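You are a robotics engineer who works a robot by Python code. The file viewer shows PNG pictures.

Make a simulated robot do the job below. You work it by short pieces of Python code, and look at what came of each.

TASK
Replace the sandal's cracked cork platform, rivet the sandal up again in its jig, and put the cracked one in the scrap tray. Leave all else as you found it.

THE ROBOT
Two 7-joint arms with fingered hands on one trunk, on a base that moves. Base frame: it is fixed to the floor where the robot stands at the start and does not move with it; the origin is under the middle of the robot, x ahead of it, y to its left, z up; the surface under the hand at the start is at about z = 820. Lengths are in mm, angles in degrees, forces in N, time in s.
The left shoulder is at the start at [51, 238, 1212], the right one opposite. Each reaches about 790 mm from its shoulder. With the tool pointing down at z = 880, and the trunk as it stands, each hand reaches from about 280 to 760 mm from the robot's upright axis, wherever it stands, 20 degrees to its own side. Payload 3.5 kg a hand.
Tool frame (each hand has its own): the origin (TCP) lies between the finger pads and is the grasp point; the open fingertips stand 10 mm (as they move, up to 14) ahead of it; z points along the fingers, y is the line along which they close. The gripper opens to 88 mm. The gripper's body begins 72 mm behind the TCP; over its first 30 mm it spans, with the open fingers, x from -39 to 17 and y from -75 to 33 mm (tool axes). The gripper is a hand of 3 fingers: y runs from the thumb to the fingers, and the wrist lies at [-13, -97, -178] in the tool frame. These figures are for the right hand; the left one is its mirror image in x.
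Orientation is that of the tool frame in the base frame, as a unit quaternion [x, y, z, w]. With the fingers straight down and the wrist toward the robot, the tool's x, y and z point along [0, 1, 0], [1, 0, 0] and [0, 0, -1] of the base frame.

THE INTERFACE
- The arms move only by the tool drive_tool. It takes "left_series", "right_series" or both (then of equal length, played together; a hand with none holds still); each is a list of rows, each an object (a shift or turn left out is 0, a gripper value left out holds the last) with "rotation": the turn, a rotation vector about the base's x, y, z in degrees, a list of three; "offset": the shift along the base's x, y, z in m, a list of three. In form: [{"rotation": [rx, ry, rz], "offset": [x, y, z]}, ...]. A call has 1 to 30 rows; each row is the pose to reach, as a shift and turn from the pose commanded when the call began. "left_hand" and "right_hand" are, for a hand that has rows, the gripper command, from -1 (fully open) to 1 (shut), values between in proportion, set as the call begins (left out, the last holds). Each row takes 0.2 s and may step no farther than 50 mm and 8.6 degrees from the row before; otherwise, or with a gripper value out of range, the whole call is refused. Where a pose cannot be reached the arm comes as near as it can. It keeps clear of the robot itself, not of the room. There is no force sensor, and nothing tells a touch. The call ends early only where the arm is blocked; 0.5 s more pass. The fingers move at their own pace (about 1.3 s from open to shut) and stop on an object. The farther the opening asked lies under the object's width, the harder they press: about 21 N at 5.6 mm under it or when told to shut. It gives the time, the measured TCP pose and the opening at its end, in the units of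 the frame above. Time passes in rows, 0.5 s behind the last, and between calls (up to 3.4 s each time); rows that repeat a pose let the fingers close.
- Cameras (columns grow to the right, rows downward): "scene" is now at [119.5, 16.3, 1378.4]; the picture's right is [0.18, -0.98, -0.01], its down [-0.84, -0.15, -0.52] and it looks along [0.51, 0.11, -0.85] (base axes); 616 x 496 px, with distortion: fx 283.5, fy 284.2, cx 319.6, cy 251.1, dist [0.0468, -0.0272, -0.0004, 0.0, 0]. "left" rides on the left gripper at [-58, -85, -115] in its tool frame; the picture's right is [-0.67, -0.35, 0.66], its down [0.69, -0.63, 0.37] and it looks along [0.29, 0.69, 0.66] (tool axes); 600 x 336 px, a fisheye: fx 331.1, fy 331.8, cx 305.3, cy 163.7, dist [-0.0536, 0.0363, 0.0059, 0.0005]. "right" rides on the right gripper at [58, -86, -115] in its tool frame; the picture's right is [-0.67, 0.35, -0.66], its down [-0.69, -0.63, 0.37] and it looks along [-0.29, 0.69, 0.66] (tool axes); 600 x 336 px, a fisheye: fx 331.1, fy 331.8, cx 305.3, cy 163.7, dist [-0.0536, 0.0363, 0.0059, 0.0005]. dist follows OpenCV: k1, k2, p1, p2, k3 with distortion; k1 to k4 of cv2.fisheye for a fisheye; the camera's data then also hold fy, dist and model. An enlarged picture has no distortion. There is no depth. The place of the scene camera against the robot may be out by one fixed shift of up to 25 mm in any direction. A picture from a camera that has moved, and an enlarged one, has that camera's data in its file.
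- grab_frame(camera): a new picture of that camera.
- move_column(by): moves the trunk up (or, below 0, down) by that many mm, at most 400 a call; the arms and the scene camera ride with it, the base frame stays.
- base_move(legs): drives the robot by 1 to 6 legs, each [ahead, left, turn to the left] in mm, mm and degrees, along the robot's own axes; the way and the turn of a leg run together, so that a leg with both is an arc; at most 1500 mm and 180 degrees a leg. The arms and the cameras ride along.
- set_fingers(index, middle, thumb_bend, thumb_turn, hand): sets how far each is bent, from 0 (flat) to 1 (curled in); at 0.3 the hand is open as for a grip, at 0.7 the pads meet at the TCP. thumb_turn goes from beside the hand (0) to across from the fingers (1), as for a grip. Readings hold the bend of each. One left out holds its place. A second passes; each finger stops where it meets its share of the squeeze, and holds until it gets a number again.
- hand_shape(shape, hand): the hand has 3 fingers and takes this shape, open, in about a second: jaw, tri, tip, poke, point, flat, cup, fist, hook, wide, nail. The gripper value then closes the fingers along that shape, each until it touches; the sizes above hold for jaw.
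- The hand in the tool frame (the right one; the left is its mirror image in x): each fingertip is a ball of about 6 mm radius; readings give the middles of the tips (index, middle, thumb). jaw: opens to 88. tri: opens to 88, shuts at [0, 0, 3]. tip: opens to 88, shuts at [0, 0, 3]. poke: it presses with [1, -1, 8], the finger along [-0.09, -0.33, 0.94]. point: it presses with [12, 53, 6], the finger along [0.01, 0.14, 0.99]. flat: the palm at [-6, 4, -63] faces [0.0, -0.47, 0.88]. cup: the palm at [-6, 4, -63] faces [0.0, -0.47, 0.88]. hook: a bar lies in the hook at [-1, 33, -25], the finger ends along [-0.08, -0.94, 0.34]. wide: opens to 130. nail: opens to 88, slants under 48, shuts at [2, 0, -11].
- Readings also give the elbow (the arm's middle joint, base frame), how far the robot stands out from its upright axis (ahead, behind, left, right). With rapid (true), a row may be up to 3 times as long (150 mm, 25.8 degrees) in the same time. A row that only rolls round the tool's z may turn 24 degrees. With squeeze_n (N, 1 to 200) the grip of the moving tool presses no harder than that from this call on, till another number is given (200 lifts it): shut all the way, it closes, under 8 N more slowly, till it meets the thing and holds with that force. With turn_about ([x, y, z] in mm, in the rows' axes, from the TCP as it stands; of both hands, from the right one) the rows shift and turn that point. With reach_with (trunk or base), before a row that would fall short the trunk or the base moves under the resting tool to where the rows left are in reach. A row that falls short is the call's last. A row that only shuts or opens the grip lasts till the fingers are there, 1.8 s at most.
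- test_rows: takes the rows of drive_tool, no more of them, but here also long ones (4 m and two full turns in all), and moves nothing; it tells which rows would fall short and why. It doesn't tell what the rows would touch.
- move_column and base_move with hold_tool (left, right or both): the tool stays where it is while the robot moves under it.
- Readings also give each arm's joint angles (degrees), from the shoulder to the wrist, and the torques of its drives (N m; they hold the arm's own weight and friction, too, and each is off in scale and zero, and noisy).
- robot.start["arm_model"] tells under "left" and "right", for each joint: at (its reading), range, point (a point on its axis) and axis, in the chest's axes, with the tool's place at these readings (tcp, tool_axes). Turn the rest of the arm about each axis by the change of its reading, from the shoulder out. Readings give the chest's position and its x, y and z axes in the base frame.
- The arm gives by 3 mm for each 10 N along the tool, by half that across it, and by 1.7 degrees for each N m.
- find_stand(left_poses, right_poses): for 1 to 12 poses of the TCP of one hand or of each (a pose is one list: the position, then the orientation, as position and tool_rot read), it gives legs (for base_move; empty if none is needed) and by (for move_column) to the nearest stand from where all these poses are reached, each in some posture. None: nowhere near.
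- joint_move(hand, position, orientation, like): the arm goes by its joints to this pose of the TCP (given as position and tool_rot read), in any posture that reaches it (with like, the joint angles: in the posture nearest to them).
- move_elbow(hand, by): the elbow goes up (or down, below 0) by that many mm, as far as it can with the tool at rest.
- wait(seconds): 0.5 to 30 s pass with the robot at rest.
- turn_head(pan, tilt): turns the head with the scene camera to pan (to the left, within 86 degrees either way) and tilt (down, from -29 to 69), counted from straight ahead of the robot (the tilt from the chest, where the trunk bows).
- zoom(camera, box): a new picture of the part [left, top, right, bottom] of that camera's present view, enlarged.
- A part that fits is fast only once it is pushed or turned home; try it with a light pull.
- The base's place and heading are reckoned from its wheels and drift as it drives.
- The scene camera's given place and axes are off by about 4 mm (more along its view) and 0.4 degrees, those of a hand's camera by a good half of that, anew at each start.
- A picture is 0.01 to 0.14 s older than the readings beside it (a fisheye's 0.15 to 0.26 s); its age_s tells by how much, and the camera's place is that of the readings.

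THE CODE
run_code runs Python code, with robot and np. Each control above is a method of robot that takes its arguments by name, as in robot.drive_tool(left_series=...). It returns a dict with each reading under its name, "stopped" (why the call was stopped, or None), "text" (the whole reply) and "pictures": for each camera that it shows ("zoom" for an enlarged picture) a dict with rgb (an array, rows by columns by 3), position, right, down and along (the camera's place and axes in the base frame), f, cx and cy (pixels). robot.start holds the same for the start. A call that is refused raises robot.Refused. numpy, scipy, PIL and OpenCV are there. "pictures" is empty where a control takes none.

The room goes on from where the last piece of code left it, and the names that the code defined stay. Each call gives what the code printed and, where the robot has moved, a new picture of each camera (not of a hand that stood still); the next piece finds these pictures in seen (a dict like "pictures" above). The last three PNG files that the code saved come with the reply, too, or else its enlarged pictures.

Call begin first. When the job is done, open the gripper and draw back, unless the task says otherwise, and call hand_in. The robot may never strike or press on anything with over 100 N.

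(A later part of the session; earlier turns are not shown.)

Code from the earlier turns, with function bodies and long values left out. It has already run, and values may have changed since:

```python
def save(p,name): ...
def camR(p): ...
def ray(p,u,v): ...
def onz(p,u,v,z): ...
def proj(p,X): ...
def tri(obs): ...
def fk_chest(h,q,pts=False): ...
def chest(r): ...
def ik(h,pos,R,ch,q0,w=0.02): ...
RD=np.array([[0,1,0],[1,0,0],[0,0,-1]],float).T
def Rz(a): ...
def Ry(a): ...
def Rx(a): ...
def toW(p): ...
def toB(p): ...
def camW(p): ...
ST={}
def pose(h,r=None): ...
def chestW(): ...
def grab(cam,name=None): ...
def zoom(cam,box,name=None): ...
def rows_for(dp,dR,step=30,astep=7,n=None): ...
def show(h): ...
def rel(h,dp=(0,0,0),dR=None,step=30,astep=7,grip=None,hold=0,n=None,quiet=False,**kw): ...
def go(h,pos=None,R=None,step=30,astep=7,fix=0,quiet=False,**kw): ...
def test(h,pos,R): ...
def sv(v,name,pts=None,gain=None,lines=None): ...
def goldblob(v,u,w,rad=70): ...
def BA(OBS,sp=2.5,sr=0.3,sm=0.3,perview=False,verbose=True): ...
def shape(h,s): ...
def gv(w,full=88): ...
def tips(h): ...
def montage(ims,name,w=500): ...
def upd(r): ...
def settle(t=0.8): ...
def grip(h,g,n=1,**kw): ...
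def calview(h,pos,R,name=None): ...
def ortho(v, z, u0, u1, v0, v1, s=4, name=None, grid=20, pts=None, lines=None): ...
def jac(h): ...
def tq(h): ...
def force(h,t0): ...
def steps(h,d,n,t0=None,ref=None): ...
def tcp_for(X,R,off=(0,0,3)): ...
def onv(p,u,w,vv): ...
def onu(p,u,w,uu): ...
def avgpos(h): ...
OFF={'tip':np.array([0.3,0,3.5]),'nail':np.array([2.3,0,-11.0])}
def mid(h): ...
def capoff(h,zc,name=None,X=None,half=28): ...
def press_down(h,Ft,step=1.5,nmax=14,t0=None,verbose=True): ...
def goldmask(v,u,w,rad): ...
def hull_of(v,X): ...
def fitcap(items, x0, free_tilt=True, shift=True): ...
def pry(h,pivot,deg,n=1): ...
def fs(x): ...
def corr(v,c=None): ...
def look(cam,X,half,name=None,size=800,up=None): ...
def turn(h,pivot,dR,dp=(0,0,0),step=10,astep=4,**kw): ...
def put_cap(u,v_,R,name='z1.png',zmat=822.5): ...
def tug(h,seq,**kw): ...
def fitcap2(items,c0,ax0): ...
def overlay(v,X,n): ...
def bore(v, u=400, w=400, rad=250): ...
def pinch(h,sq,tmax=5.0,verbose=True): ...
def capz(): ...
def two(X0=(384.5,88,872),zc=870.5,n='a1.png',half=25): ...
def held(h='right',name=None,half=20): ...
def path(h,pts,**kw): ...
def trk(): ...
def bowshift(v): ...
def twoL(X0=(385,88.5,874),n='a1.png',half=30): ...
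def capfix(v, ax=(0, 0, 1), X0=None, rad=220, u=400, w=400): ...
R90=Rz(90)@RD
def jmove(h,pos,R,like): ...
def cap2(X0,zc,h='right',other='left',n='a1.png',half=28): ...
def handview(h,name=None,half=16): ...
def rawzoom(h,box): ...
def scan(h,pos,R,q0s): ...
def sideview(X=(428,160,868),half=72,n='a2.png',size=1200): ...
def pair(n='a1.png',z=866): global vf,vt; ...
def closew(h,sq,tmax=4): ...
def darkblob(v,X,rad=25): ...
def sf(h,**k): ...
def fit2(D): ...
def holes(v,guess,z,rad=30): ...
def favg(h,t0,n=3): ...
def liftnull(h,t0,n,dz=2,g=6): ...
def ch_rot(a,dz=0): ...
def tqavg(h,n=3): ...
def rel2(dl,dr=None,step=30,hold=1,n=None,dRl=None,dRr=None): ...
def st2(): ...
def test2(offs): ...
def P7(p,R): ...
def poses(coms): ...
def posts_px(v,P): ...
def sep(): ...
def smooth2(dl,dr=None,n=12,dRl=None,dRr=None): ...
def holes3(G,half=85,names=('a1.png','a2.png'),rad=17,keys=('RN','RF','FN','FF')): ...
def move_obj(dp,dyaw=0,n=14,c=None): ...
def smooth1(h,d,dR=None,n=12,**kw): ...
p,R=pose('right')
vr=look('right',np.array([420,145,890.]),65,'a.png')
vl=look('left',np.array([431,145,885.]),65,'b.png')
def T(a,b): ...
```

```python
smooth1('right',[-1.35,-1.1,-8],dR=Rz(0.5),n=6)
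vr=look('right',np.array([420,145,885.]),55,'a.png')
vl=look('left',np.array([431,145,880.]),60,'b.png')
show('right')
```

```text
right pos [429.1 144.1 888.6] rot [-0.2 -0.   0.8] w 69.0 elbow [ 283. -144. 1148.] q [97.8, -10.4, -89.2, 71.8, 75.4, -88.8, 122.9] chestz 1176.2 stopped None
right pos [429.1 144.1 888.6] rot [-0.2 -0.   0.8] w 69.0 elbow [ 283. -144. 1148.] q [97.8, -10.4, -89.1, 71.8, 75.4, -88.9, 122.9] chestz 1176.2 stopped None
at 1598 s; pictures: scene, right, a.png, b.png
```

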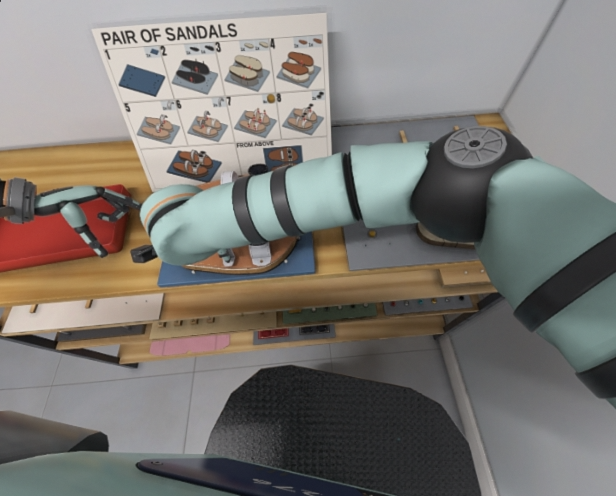

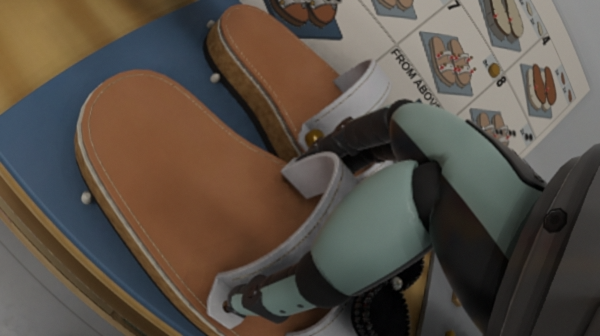

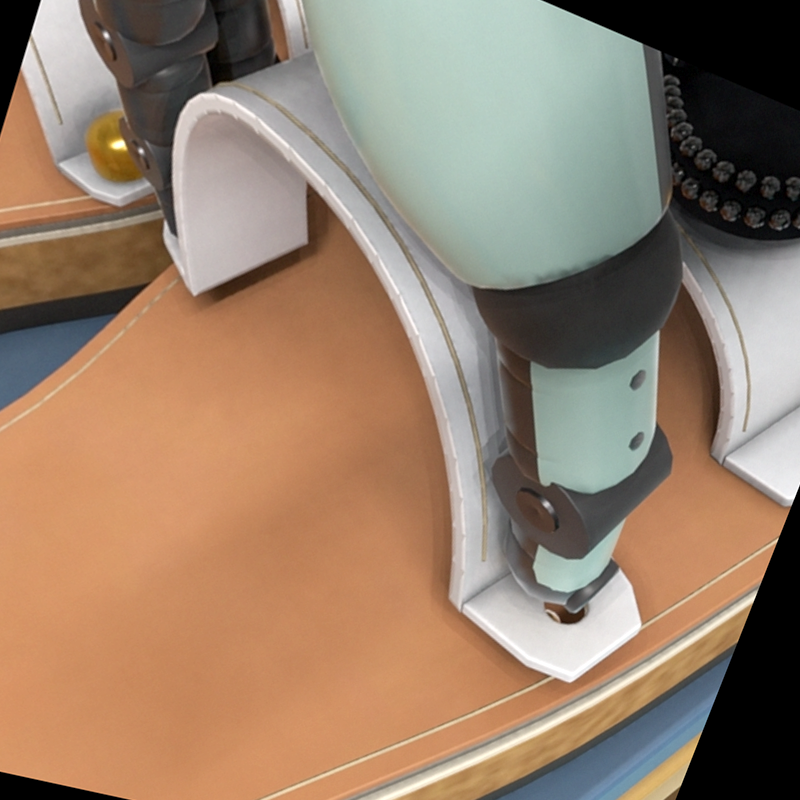

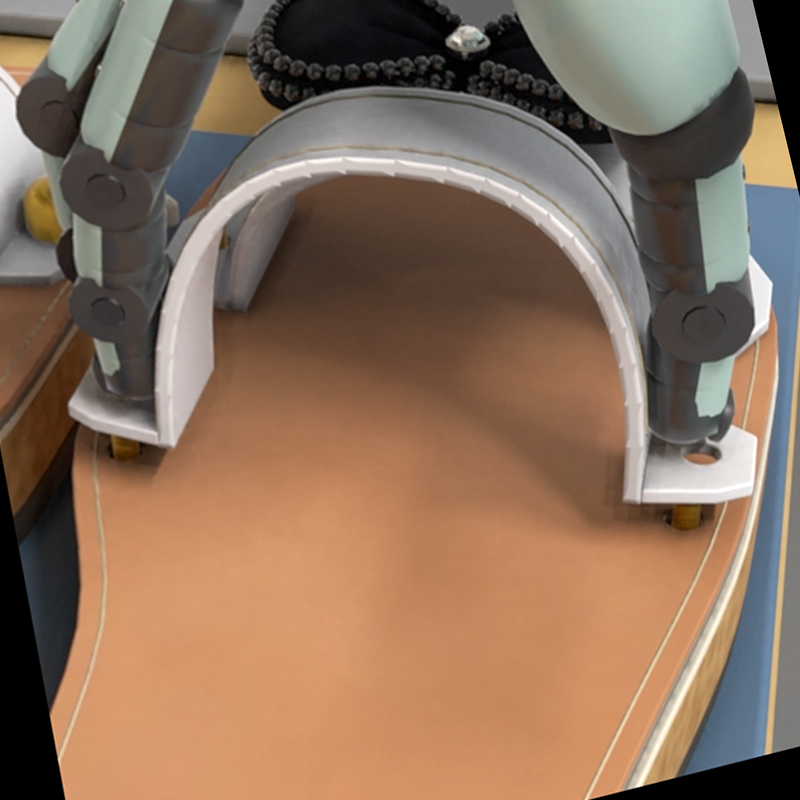

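```python
print('hole',T((566,611),(702,455)))
print('far inner corner +v',T((197,295),(171,447)))
print('far inner corner -v',T((307,243),(213,368)))
print('near c1',T((463,607),(644,491)))
print('near o1',T((570,673),(753,486)))
print('near post base',onz(vl,684,517,864.6), 'far base',onz(vl,127,450,864.6))
for X in ([386.9,145.2,872.8],[475.1,145.5,872.8]):
    print(np.round(proj(vl,np.array(X))[0]),np.round(proj(vr,np.array(X))[0]))
```

```text
hole (array([385.54, 143.36, 875.16]), array([0.03, 0.03]))
far inner corner +v (array([464.68, 153.75, 872.63]), array([0.16, 0.16]))
far inner corner -v (array([464.15, 132.61, 872.72]), array([0.22, 0.22]))
near c1 (array([393.3 , 154.15, 875.83]), array([0.22, 0.22]))
near o1 (array([378.25, 148.84, 875.19]), array([0.57, 0.57]))
near post base [387.17 145.36 864.6 ] far base [474.71 146.19 864.6 ]
[691. 474.] [546. 619.]
[122. 405.] [209. 239.]
at 1598 s; pictures: none, as the robot has not moved
```

```python
smooth1('right',[1.2,2.0,0.3],n=4)
vr=look('right',np.array([420,145,885.]),55,'a.png')
vl=look('left',np.array([431,145,880.]),60,'b.png')
show('right')
for X in ([386.9,145.2,872.8],[386.9,145.2,875.3],[475.1,145.5,872.8]):
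    print(np.round(proj(vl,np.array(X))[0]),np.round(proj(vr,np.array(X))[0]))
```

```text
right pos [431.2 146.  889.3] rot [-0.2 -0.   0.8] w 69.0 elbow [ 285. -141. 1152.] q [97.9, -10.8, -88.9, 70.9, 75.5, -88.7, 122.4] chestz 1176.2 stopped None
right pos [431.1 146.  889.3] rot [-0.2 -0.   0.8] w 69.0 elbow [ 285. -141. 1152.] q [97.9, -10.8, -88.9, 71.0, 75.5, -88.7, 122.4] chestz 1176.2 stopped None
[691. 474.] [551. 616.]
[692. 461.] [553. 607.]
[122. 405.] [201. 243.]
at 1605 s; pictures: scene, a.png, b.png
```

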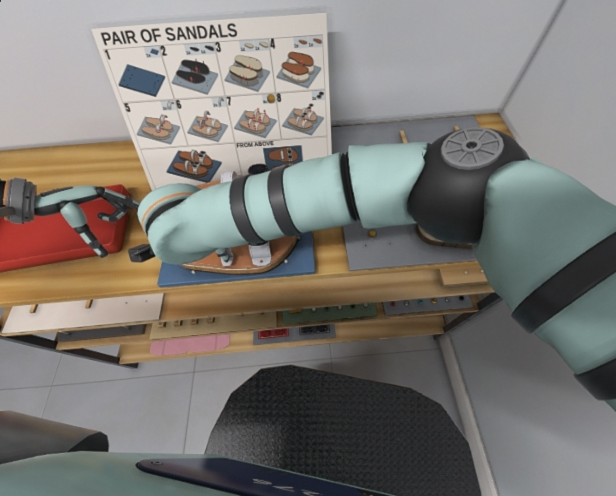

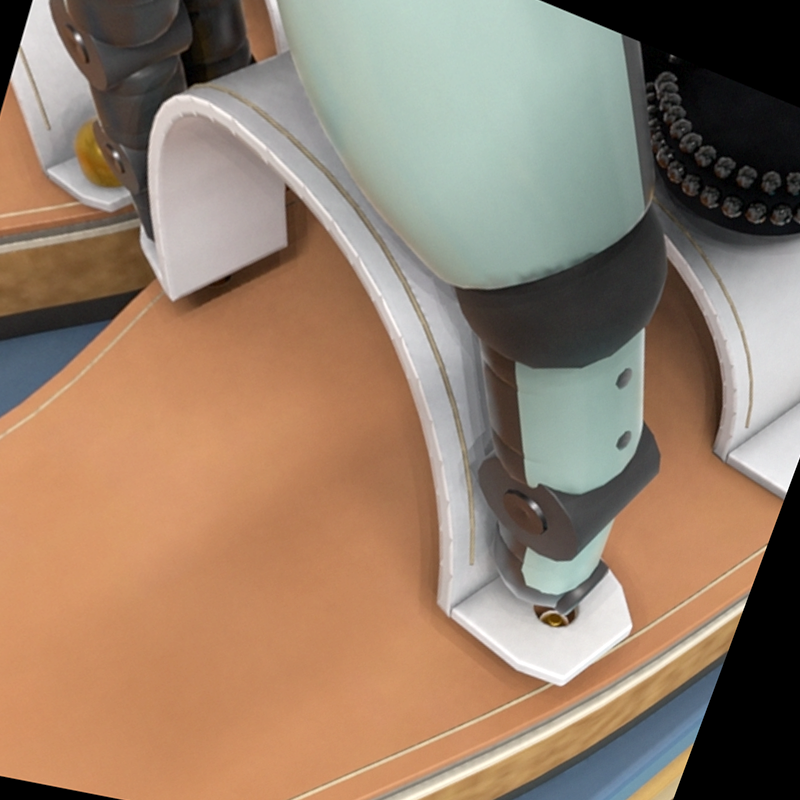

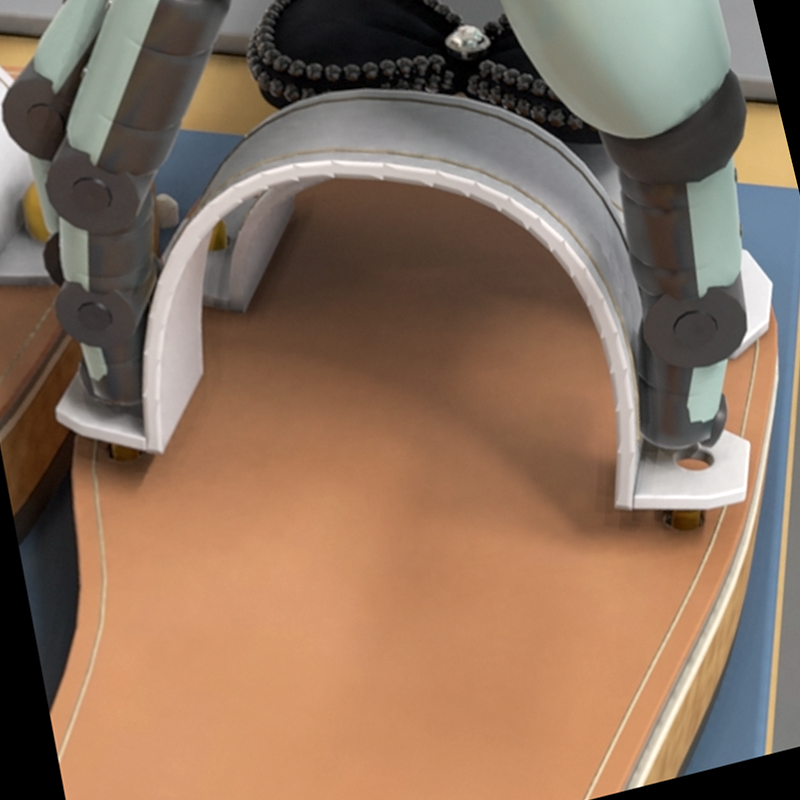

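```python
print('hole',T((554,613),(695,460)))
print('far inner corner +v',T((173,301),(161,453)))
print('far inner corner -v',T((287,245),(202,372)))
smooth1('right',[0,0,-5],n=6)
vr=look('right',np.array([420,145,885.]),55,'a.png')
vl=look('left',np.array([431,145,880.]),60,'b.png')
show('right')
```

```text
hole (array([386.26, 145.74, 875.76]), array([0.25, 0.25]))
far inner corner +v (array([465.33, 156.53, 873.51]), array([0.15, 0.15]))
far inner corner -v (array([465.4 , 134.37, 872.93]), array([0.15, 0.15]))
right pos [431.2 145.7 885.7] rot [-0.2 -0.   0.8] w 69.0 elbow [ 279. -142. 1148.] q [97.4, -11.1, -89.4, 70.6, 74.9, -88.3, 122.3] chestz 1176.2 stopped None
right pos [431.3 145.7 885.8] rot [-0.2 -0.   0.8] w 69.0 elbow [ 279. -142. 1148.] q [97.4, -11.1, -89.4, 70.6, 74.9, -88.3, 122.3] chestz 1176.2 stopped None
at 1612 s; pictures: scene, right, a.png, b.png
```

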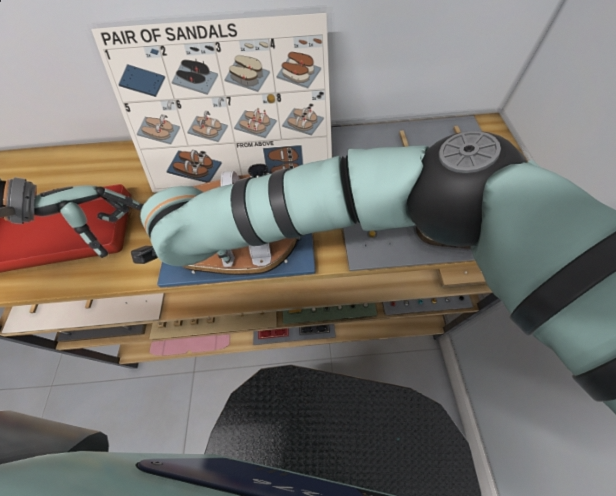

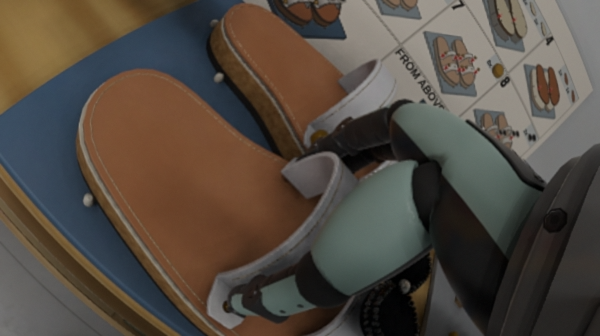

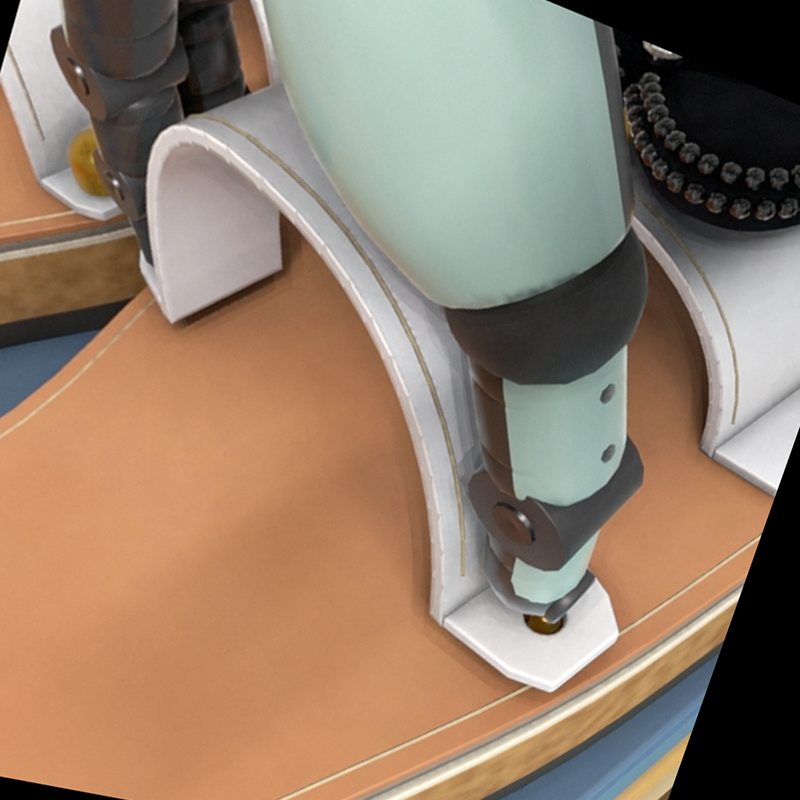

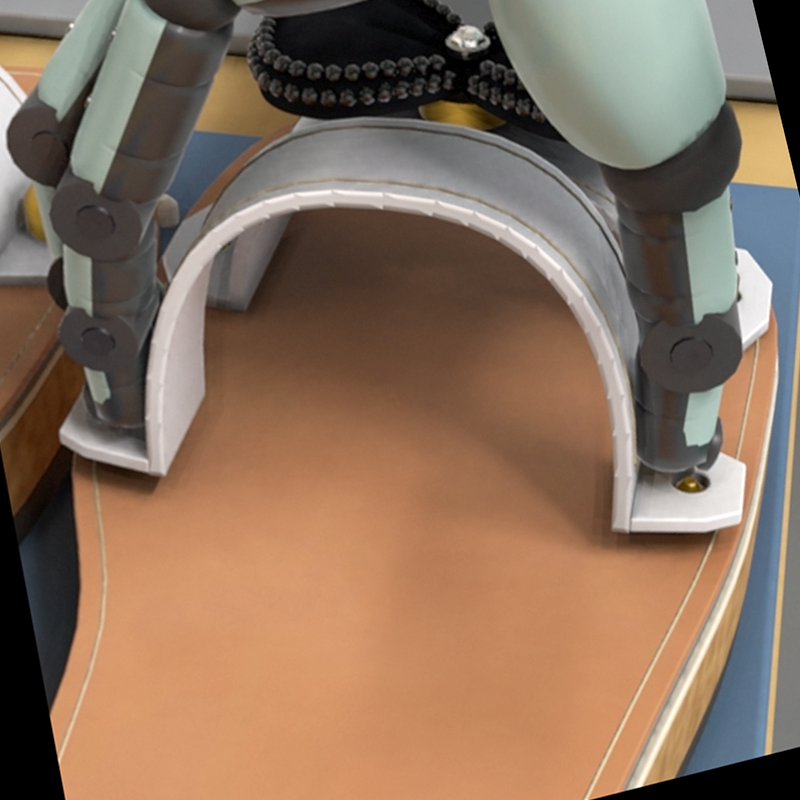

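```python
smooth1('right',[0,0,-1.5],n=3)
grip('right',gv(82),n=4)
vl=look('left',np.array([431,145,880.]),60,'a.png')
smooth1('right',[0,0,30],n=6)
vl=look('left',np.array([431,145,880.]),60,'b.png')
smooth1('right',[0,0,40],n=6)
vr=look('right',np.array([430,125,885.]),75,'c.png')
show('right')
```

```text
right pos [431.4 145.5 882.8] rot [-0.2 -0.   0.8] w 69.0 elbow [ 281. -139. 1147.] q [97.2, -11.3, -89.5, 70.3, 74.8, -88.1, 122.3] chestz 1176.2 stopped None
grip -0.864 w 81.2 [0.32, 0.33, 0.32, 0.97] [[4.8, 47.4, 2.4], [-9.2, 46.6, 2.6], [0.4, -46.1, 1.6]] [431.4 145.7 882.8]
right pos [431.6 147.2 913.2] rot [-0.2 -0.   0.8] w 81.2 elbow [ 285. -145. 1162.] q [100.0, -9.6, -86.3, 72.6, 78.1, -91.3, 122.4] chestz 1176.2 stopped None
right pos [430.8 147.7 951. ] rot [-0.2 -0.   0.8] w 81.2 elbow [ 288. -149. 1200.] q [107.7, -7.0, -85.8, 75.5, 85.3, -91.1, 123.4] chestz 1175.8 stopped None
right pos [431.4 147.5 951.2] rot [-0.2 -0.   0.8] w 81.2 elbow [ 288. -149. 1200.] q [107.7, -7.0, -85.8, 75.4, 85.3, -91.1, 123.3] chestz 1175.8 stopped None
at 1629 s; pictures: scene, right, a.png, b.png, c.png
```

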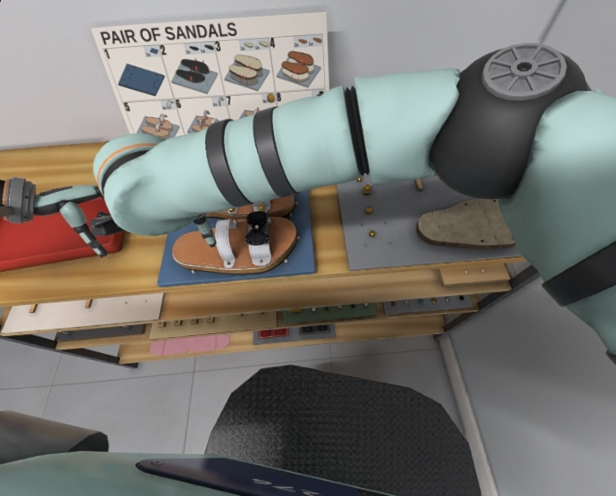

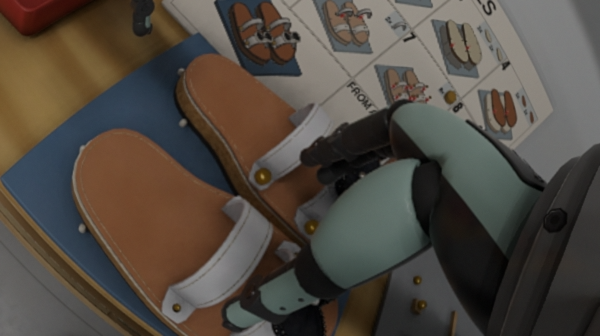

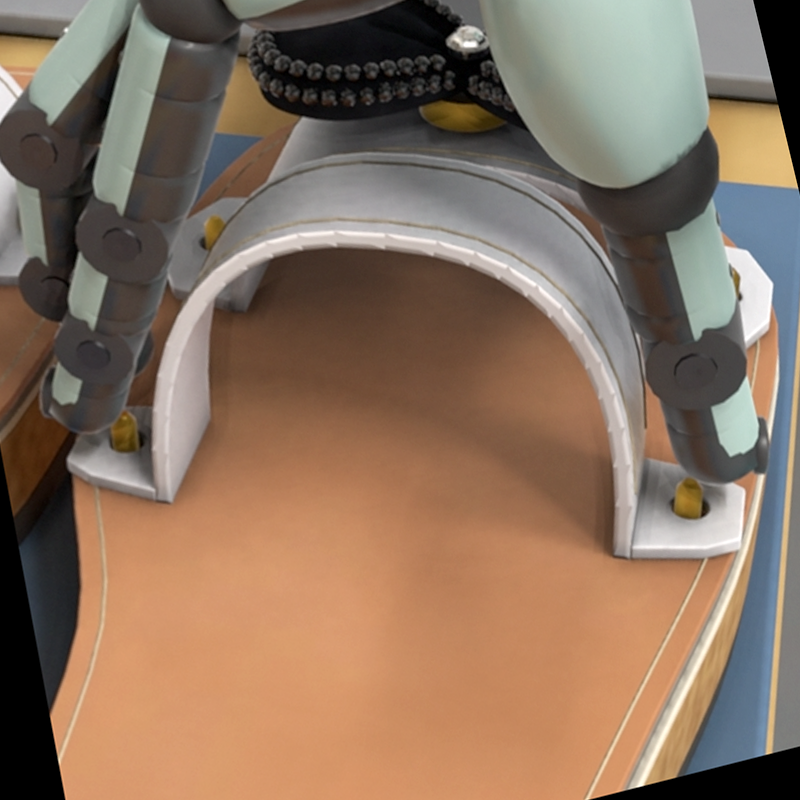

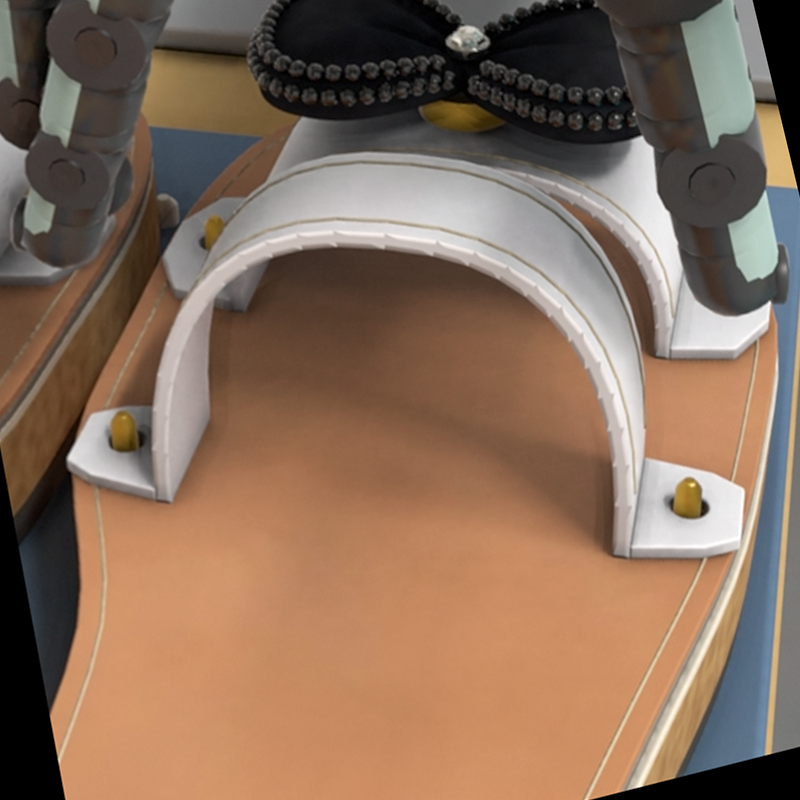

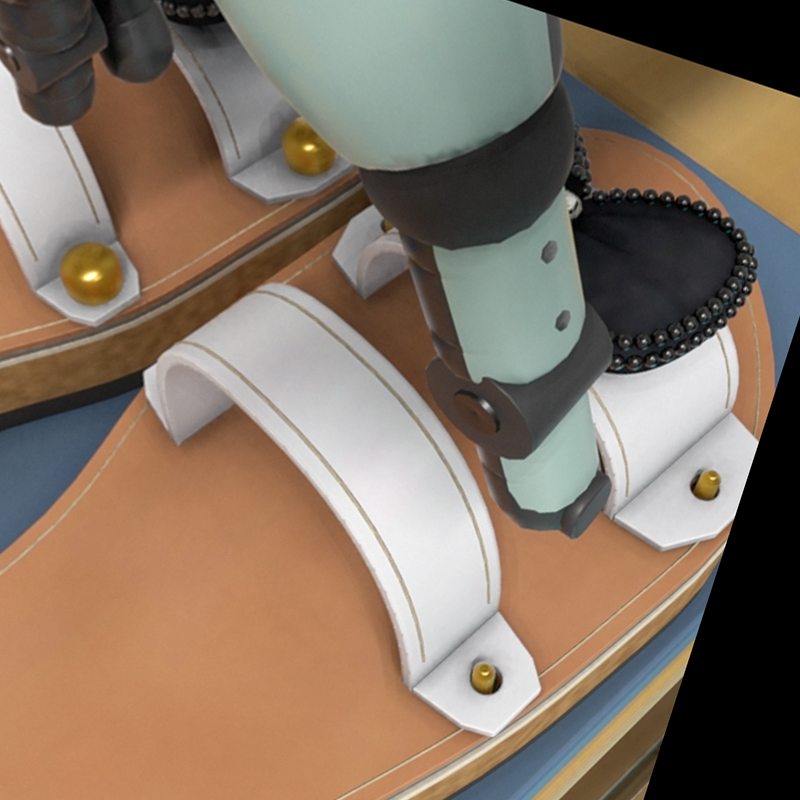

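```python
print(OFF)
go('right',[440,-20,965],RD,step=30)
shape('right','nail')
grip('right',gv(28),n=3,squeeze_n=5)
RF4=Ry(4)@R90
test('right',[444,-137,900],RF4)
```

```text
{'tip': array([0.3, 0. , 3.5]), 'nail': array([  2.3,   0. , -11. ])}
right pos [438.5 -22.1 966.7] rot [-0.1  0.1 -0.1] w 81.2 elbow [ 294. -308. 1224.] q [102.3, 24.2, -88.3, 106.3, 81.0, -89.5, 123.7] chestz 1175.2 stopped None
nail 81.7 [0.31, 0.91, 0.34, 0.97] [[0.5, 48.4, 2.7], [-7.1, -3.1, -37.2], [0.4, -49.6, 0.9]]
grip 0.364 w 28.8 [0.67, 0.93, 0.5, 1.0] [[1.3, 20.2, -10.6], [-7.6, -3.0, -38.6], [1.0, -21.5, -12.3]] [438.6 -21.8 966.7]
every row is in reach
right fingertips at the last pose, as now bent (base frame): [[390.0, -223.0, 910.0], [392.0, -248.0, 938.0], [376.0, -261.0, 912.0]]
at 1639 s; pictures: scene, right
```

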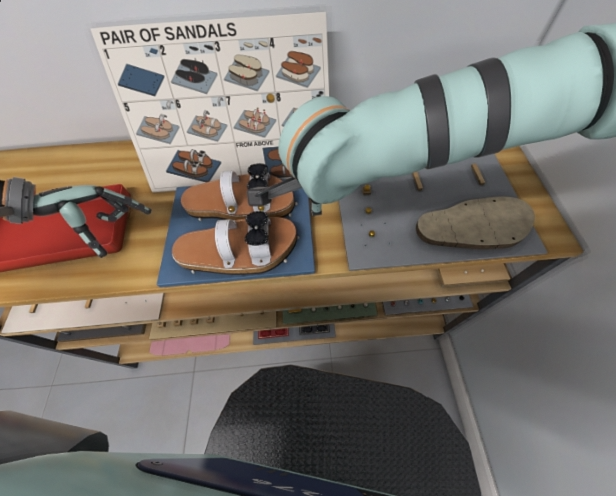

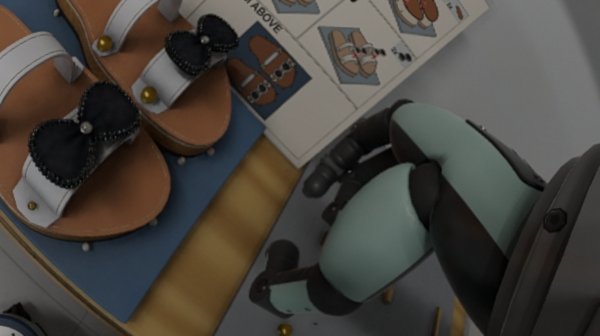

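```python
upd(robot.move_elbow(hand='right',by=-140)); show('right')
go('right',[444,-40,960],Rz(45)@RD,step=30,astep=8)
go('right',[444,-60,950],RF4,step=30,astep=8)
test('right',[444,-137,860],RF4)
```

```text
right pos [438.8 -22.  966.9] rot [ 0.1  0.1 -0.1] w 28.9 elbow [ 284. -312. 1096.] q [78.6, 18.1, -64.8, 105.9, 77.6, -117.1, 117.7] chestz 1174.8 stopped None
right pos [445.  -39.7 959.9] rot [-0.  -0.3 45.4] w 28.9 elbow [ 255. -367. 1083.] q [70.9, 27.6, -57.2, 104.4, 80.8, -82.7, 47.5] chestz 1174.2 stopped None
right pos [444.6 -58.3 950.1] rot [ 3.4  3.4 89.8] w 28.9 elbow [ 261. -351. 1078.] q [71.2, 23.9, -51.8, 82.7, 119.6, -91.3, -13.0] chestz 1173.7 stopped None
every row is in reach
right fingertips at the last pose, as now bent (base frame): [[388.0, -224.0, 870.0], [390.0, -249.0, 898.0], [373.0, -262.0, 872.0]]
at 1646 s; pictures: scene, right
```

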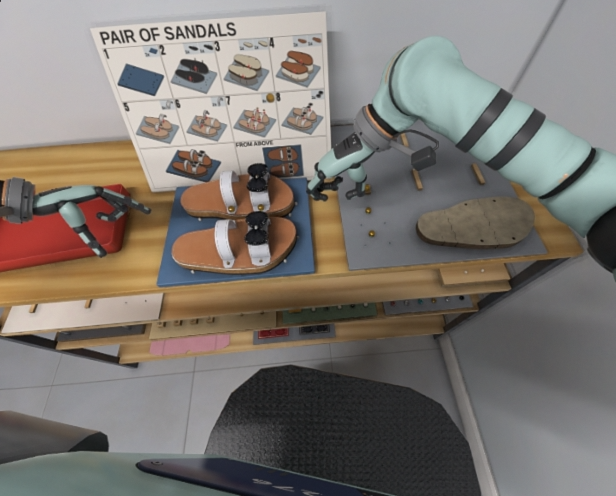

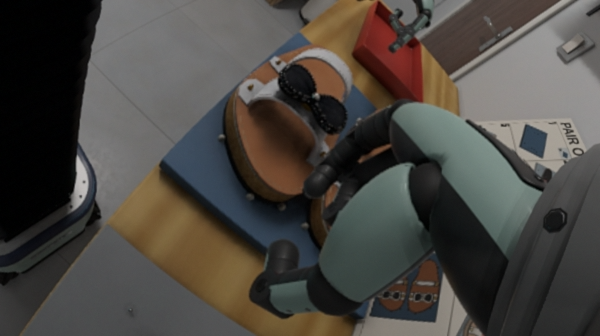

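```python
N=OFF['nail']
go('right',tcp_for([443.5,-137,900],RF4,N),RF4,step=25)
go('right',tcp_for([443.5,-137,852],RF4,N),RF4,step=15)
d=cap2(np.array([443.5,-137,836.]),832.0,half=30)
print(tips('right'))
```

```text
right pos [ 444.2 -138.1  887.4] rot [ 2.9  3.3 89.7] w 28.9 elbow [ 223. -391. 1045.] q [61.8, 30.5, -49.7, 81.5, 119.1, -91.7, -25.2] chestz 1173.7 stopped None
right pos [ 445.2 -138.1  843. ] rot [ 3.4  2.7 90.1] w 28.9 elbow [ 218. -375. 1022.] q [58.2, 27.0, -50.1, 76.0, 115.5, -89.3, -32.1] chestz 1173.7 stopped None
own cam [ 445.1  -138.58  832.  ] [  1.46  -0.65 -22.43] dia 12.91
[[ 444.57 -117.72  854.12]
 [ 455.41 -141.11  881.27]
 [ 445.05 -159.44  855.48]]
at 1655 s; pictures: scene, right, b0.png, b1.png, a1.png
```

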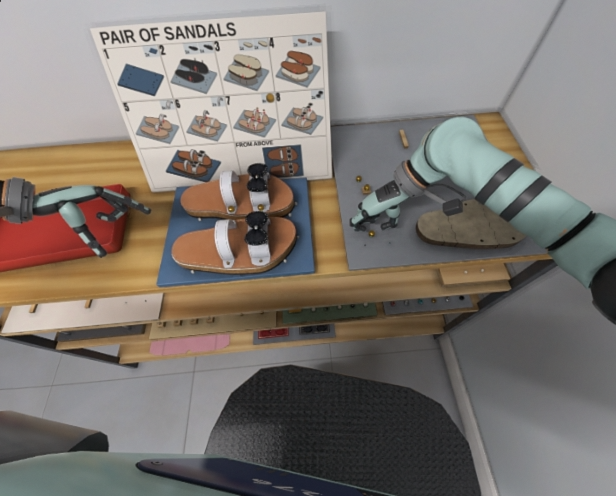

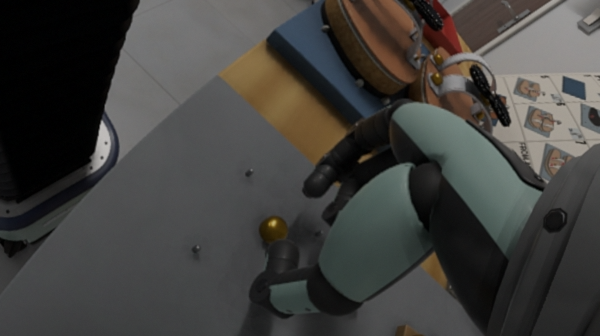

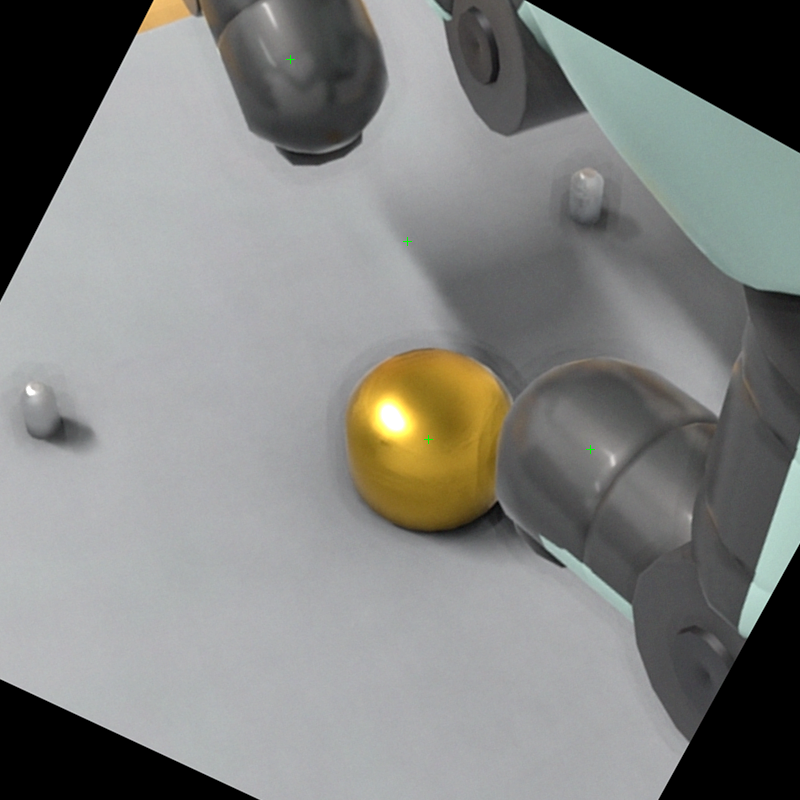

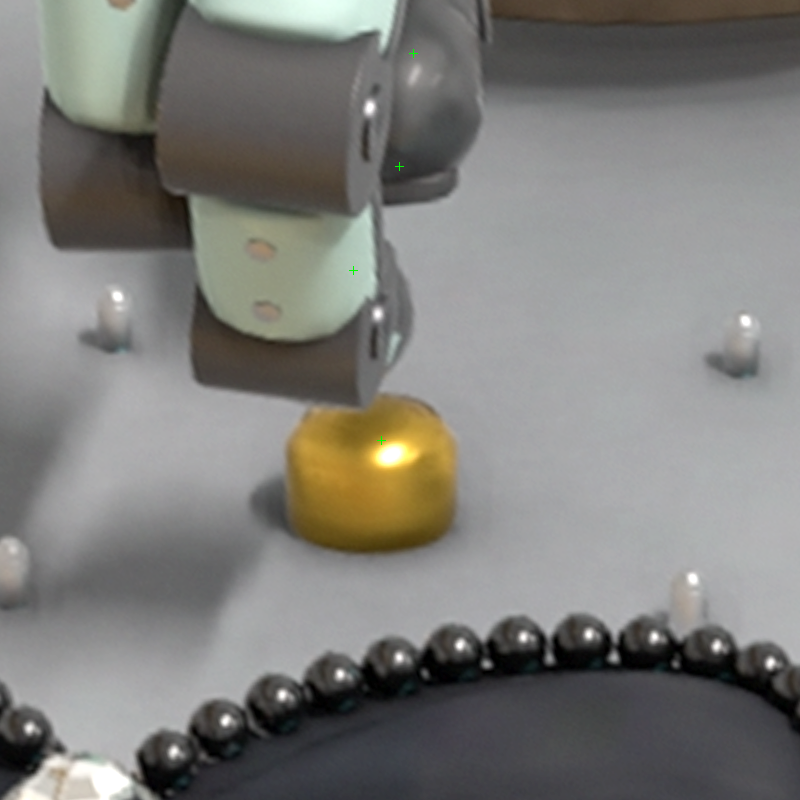

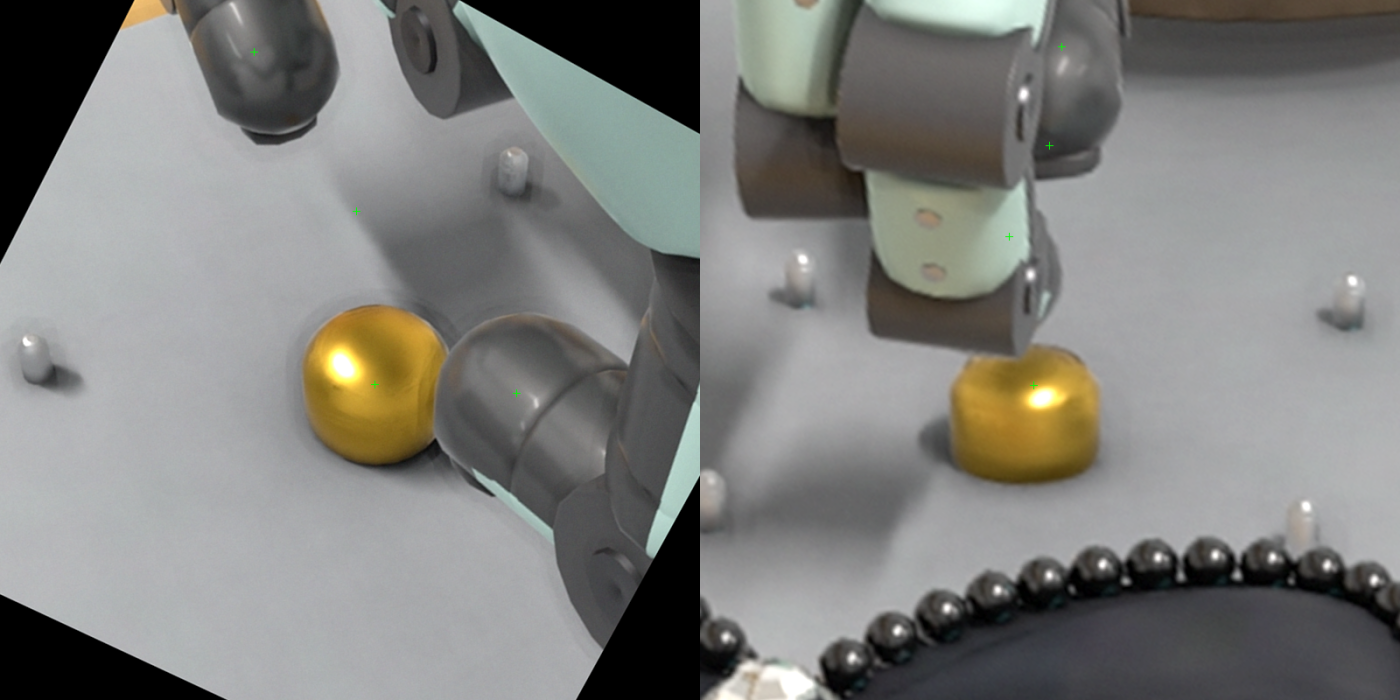

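```python
smooth1('right',[1.2,-0.6,-15],n=6)
t0=tq('right')
press_down('right',2.5,step=1.5,nmax=6,t0=t0)
d=cap2(np.array([445,-138.5,833.]),832.0,half=30)
show('right')
```

```text
right pos [ 445.7 -136.8  827.9] rot [ 3.4  2.7 90.1] w 28.9 elbow [ 216. -373. 1015.] q [57.2, 26.0, -50.1, 73.9, 114.3, -88.5, -34.3] chestz 1173.7 stopped None
  right 0 [ 446.  -137.5  825.6] [ 0.1  0.1 -0.2]
  right 1 [ 445.1 -139.5  823.6] [ 0.1 -0.   0. ]
  right 2 [ 445.5 -136.3  823.1] [0.6 0.1 0.8]
  right 3 [ 445.6 -136.4  822.8] [0.5 0.3 2.9]
own cam [ 444.49 -138.24  832.  ] [ 0.37 -2.08 -2.33] dia 13.11
right pos [ 445.7 -136.   823.2] rot [ 3.5  2.7 90.3] w 28.1 elbow [ 217. -370. 1014.] q [56.9, 25.6, -50.0, 73.1, 114.1, -88.3, -35.2] chestz 1175.8 stopped None
at 1667 s; pictures: scene, right, b0.png, b1.png, a1.png
```

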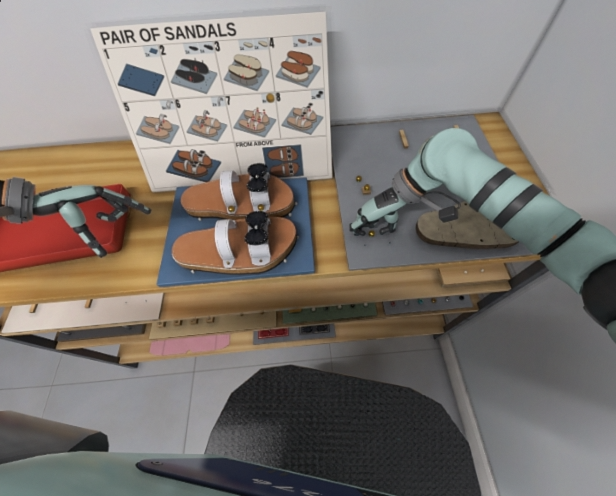

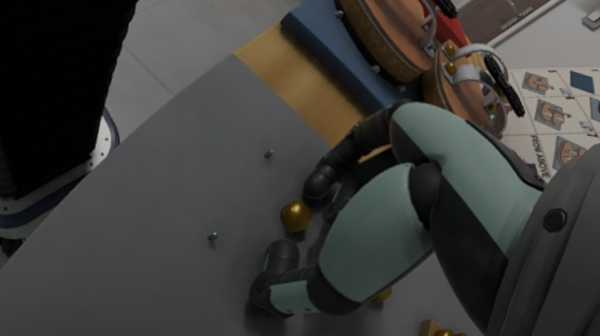

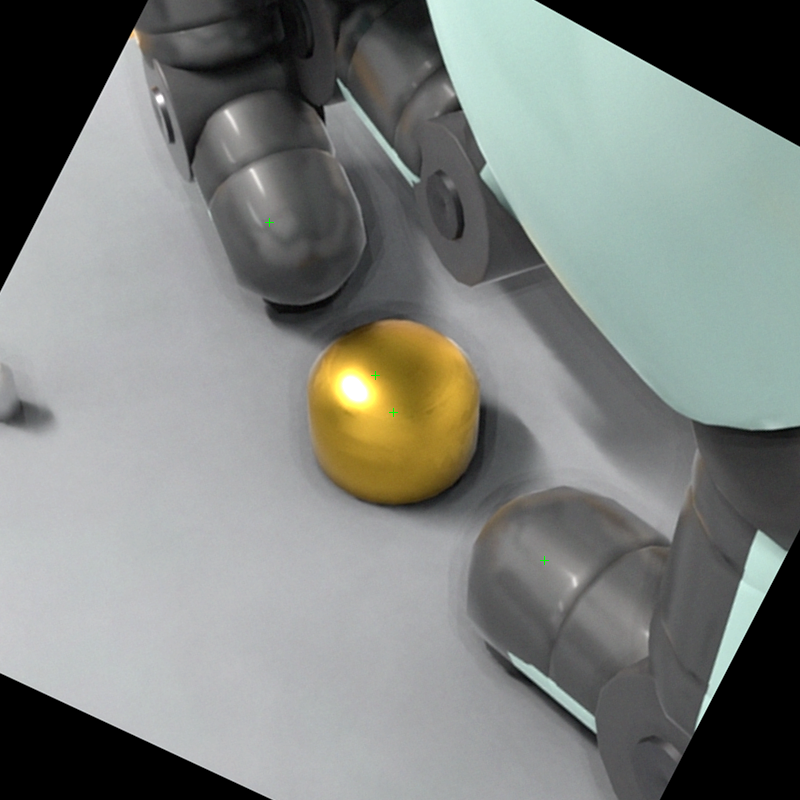

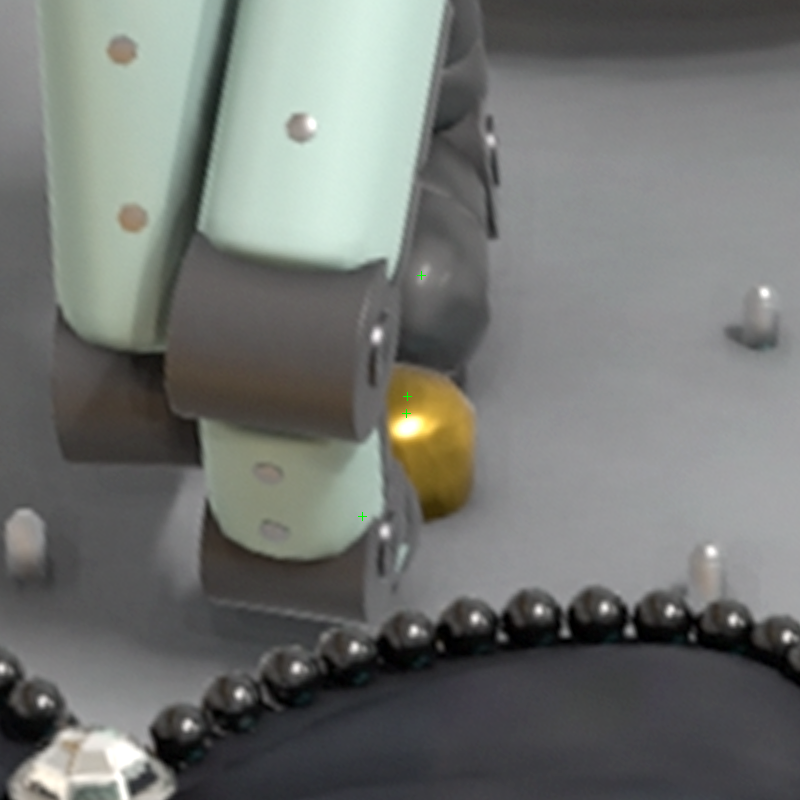

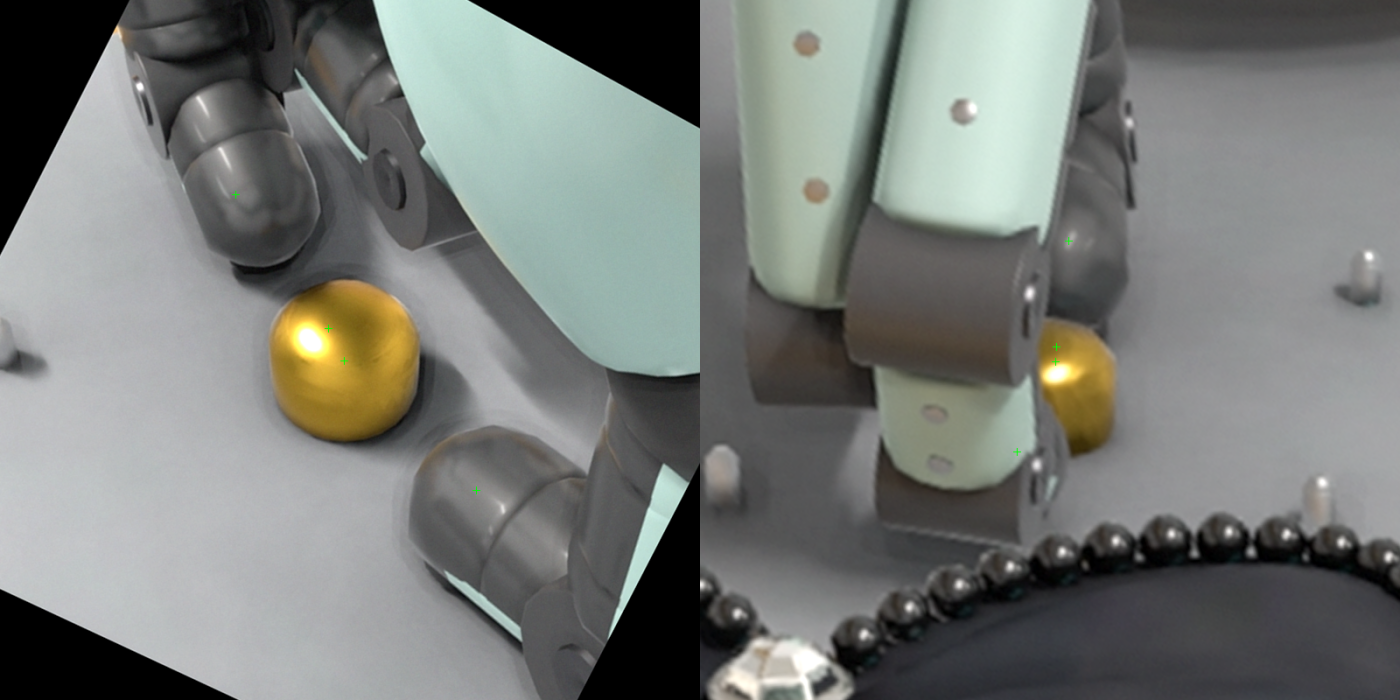

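```python
pinch('right',5)
vA=look('right',mid('right')-[0,0,2],20,'a.png'); PA=pose('right'); gA=goldblob(vA,400,400,260); print(gA, onz(vA,gA[0],gA[1],832.0), mid('right'))
rel('right',[0,0,16],step=4,grip=1,squeeze_n=1.0)
ok,g,v=held('right','b.png')
print(ST['right_fingertips'])
```

```text
pinch [10.1, 8.7, 8.7] [[3.5, 8.5, -10.8], [-7.1, -3.1, -47.1], [2.1, -12.6, -11.7]]
(403.3300323911393, 431.3632788214159, np.float64(248.55480797978382)) [ 443.99 -140.23  832.  ] [ 445.1  -137.77  833.33]
right pos [ 446.9 -138.   837. ] rot [ 3.1  2.8 90.2] w 8.8 elbow [ 216. -376. 1021.] q [57.9, 26.7, -50.0, 75.2, 115.1, -89.1, -32.9] chestz 1175.8 stopped None
held? gap 22.8 w 8.8 blob [391. 437. 254.] dia 12.5
[[2.6, 9.0, -10.3], [-7.2, -3.5, -43.0], [2.4, -13.8, -10.9]]
at 1676 s; pictures: scene, right, a.png, b.png
```

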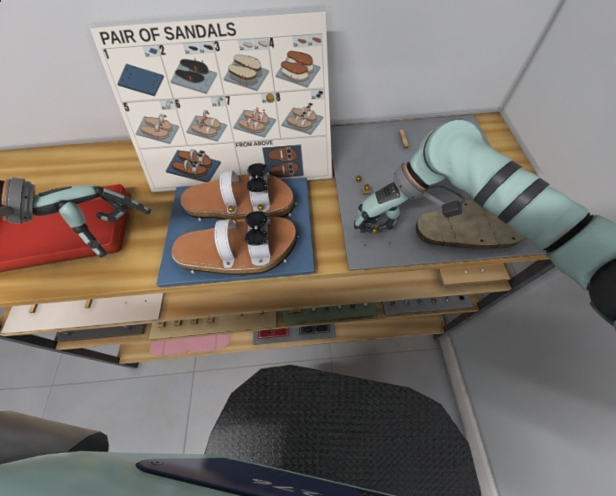

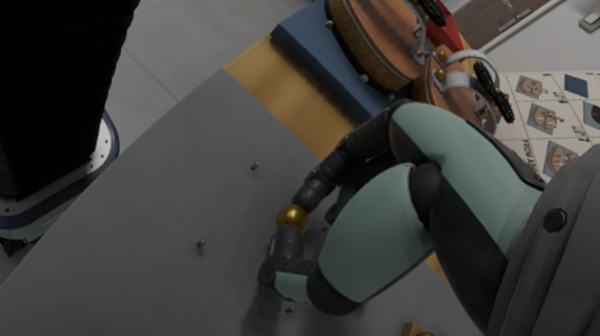

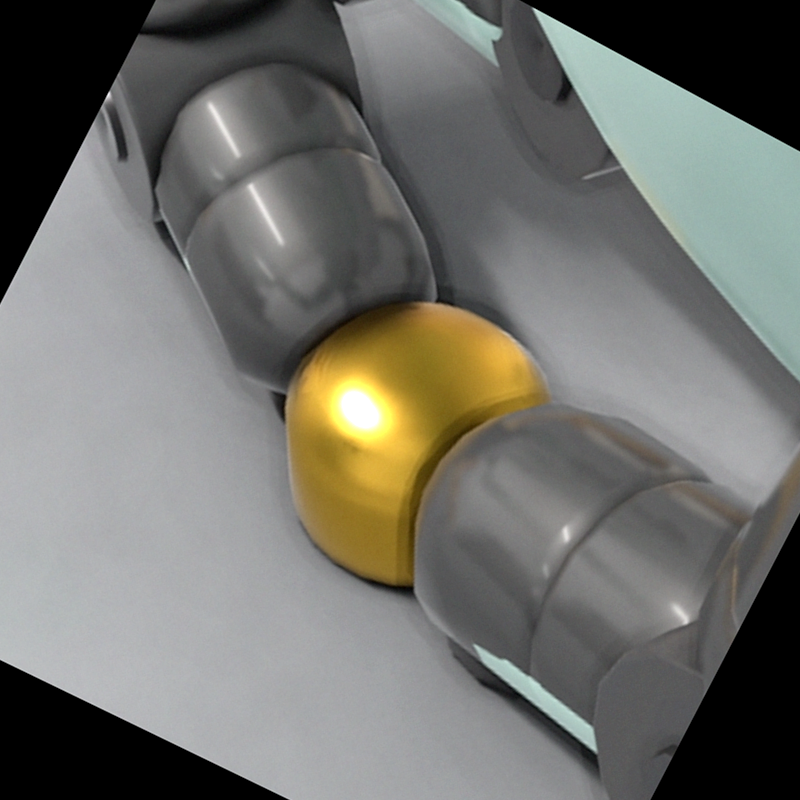

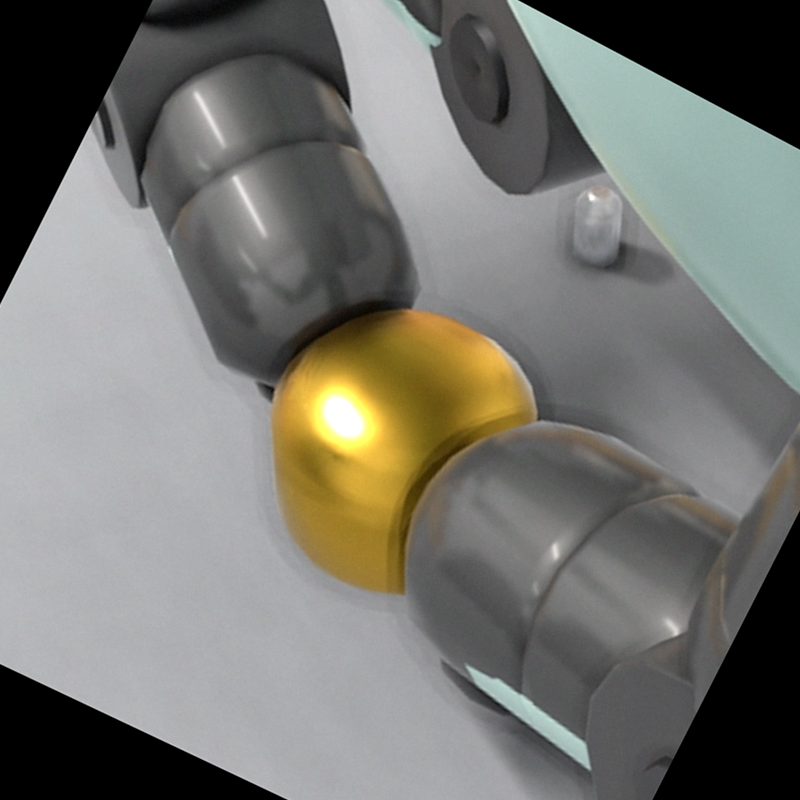

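```python
print([ (j['range']) for j in robot.start['arm_model']['left']['joints']] if 'joints' in robot.start['arm_model']['left'] else robot.start['arm_model']['left'].keys())
vs=look('scene',np.array([600,200,950.]),330,'a.png')
```

```text
dict_keys(['at', 'range', 'point', 'axis', 'slides', 'tcp', 'tool_axes'])
at 1679 s; pictures: a.png
```

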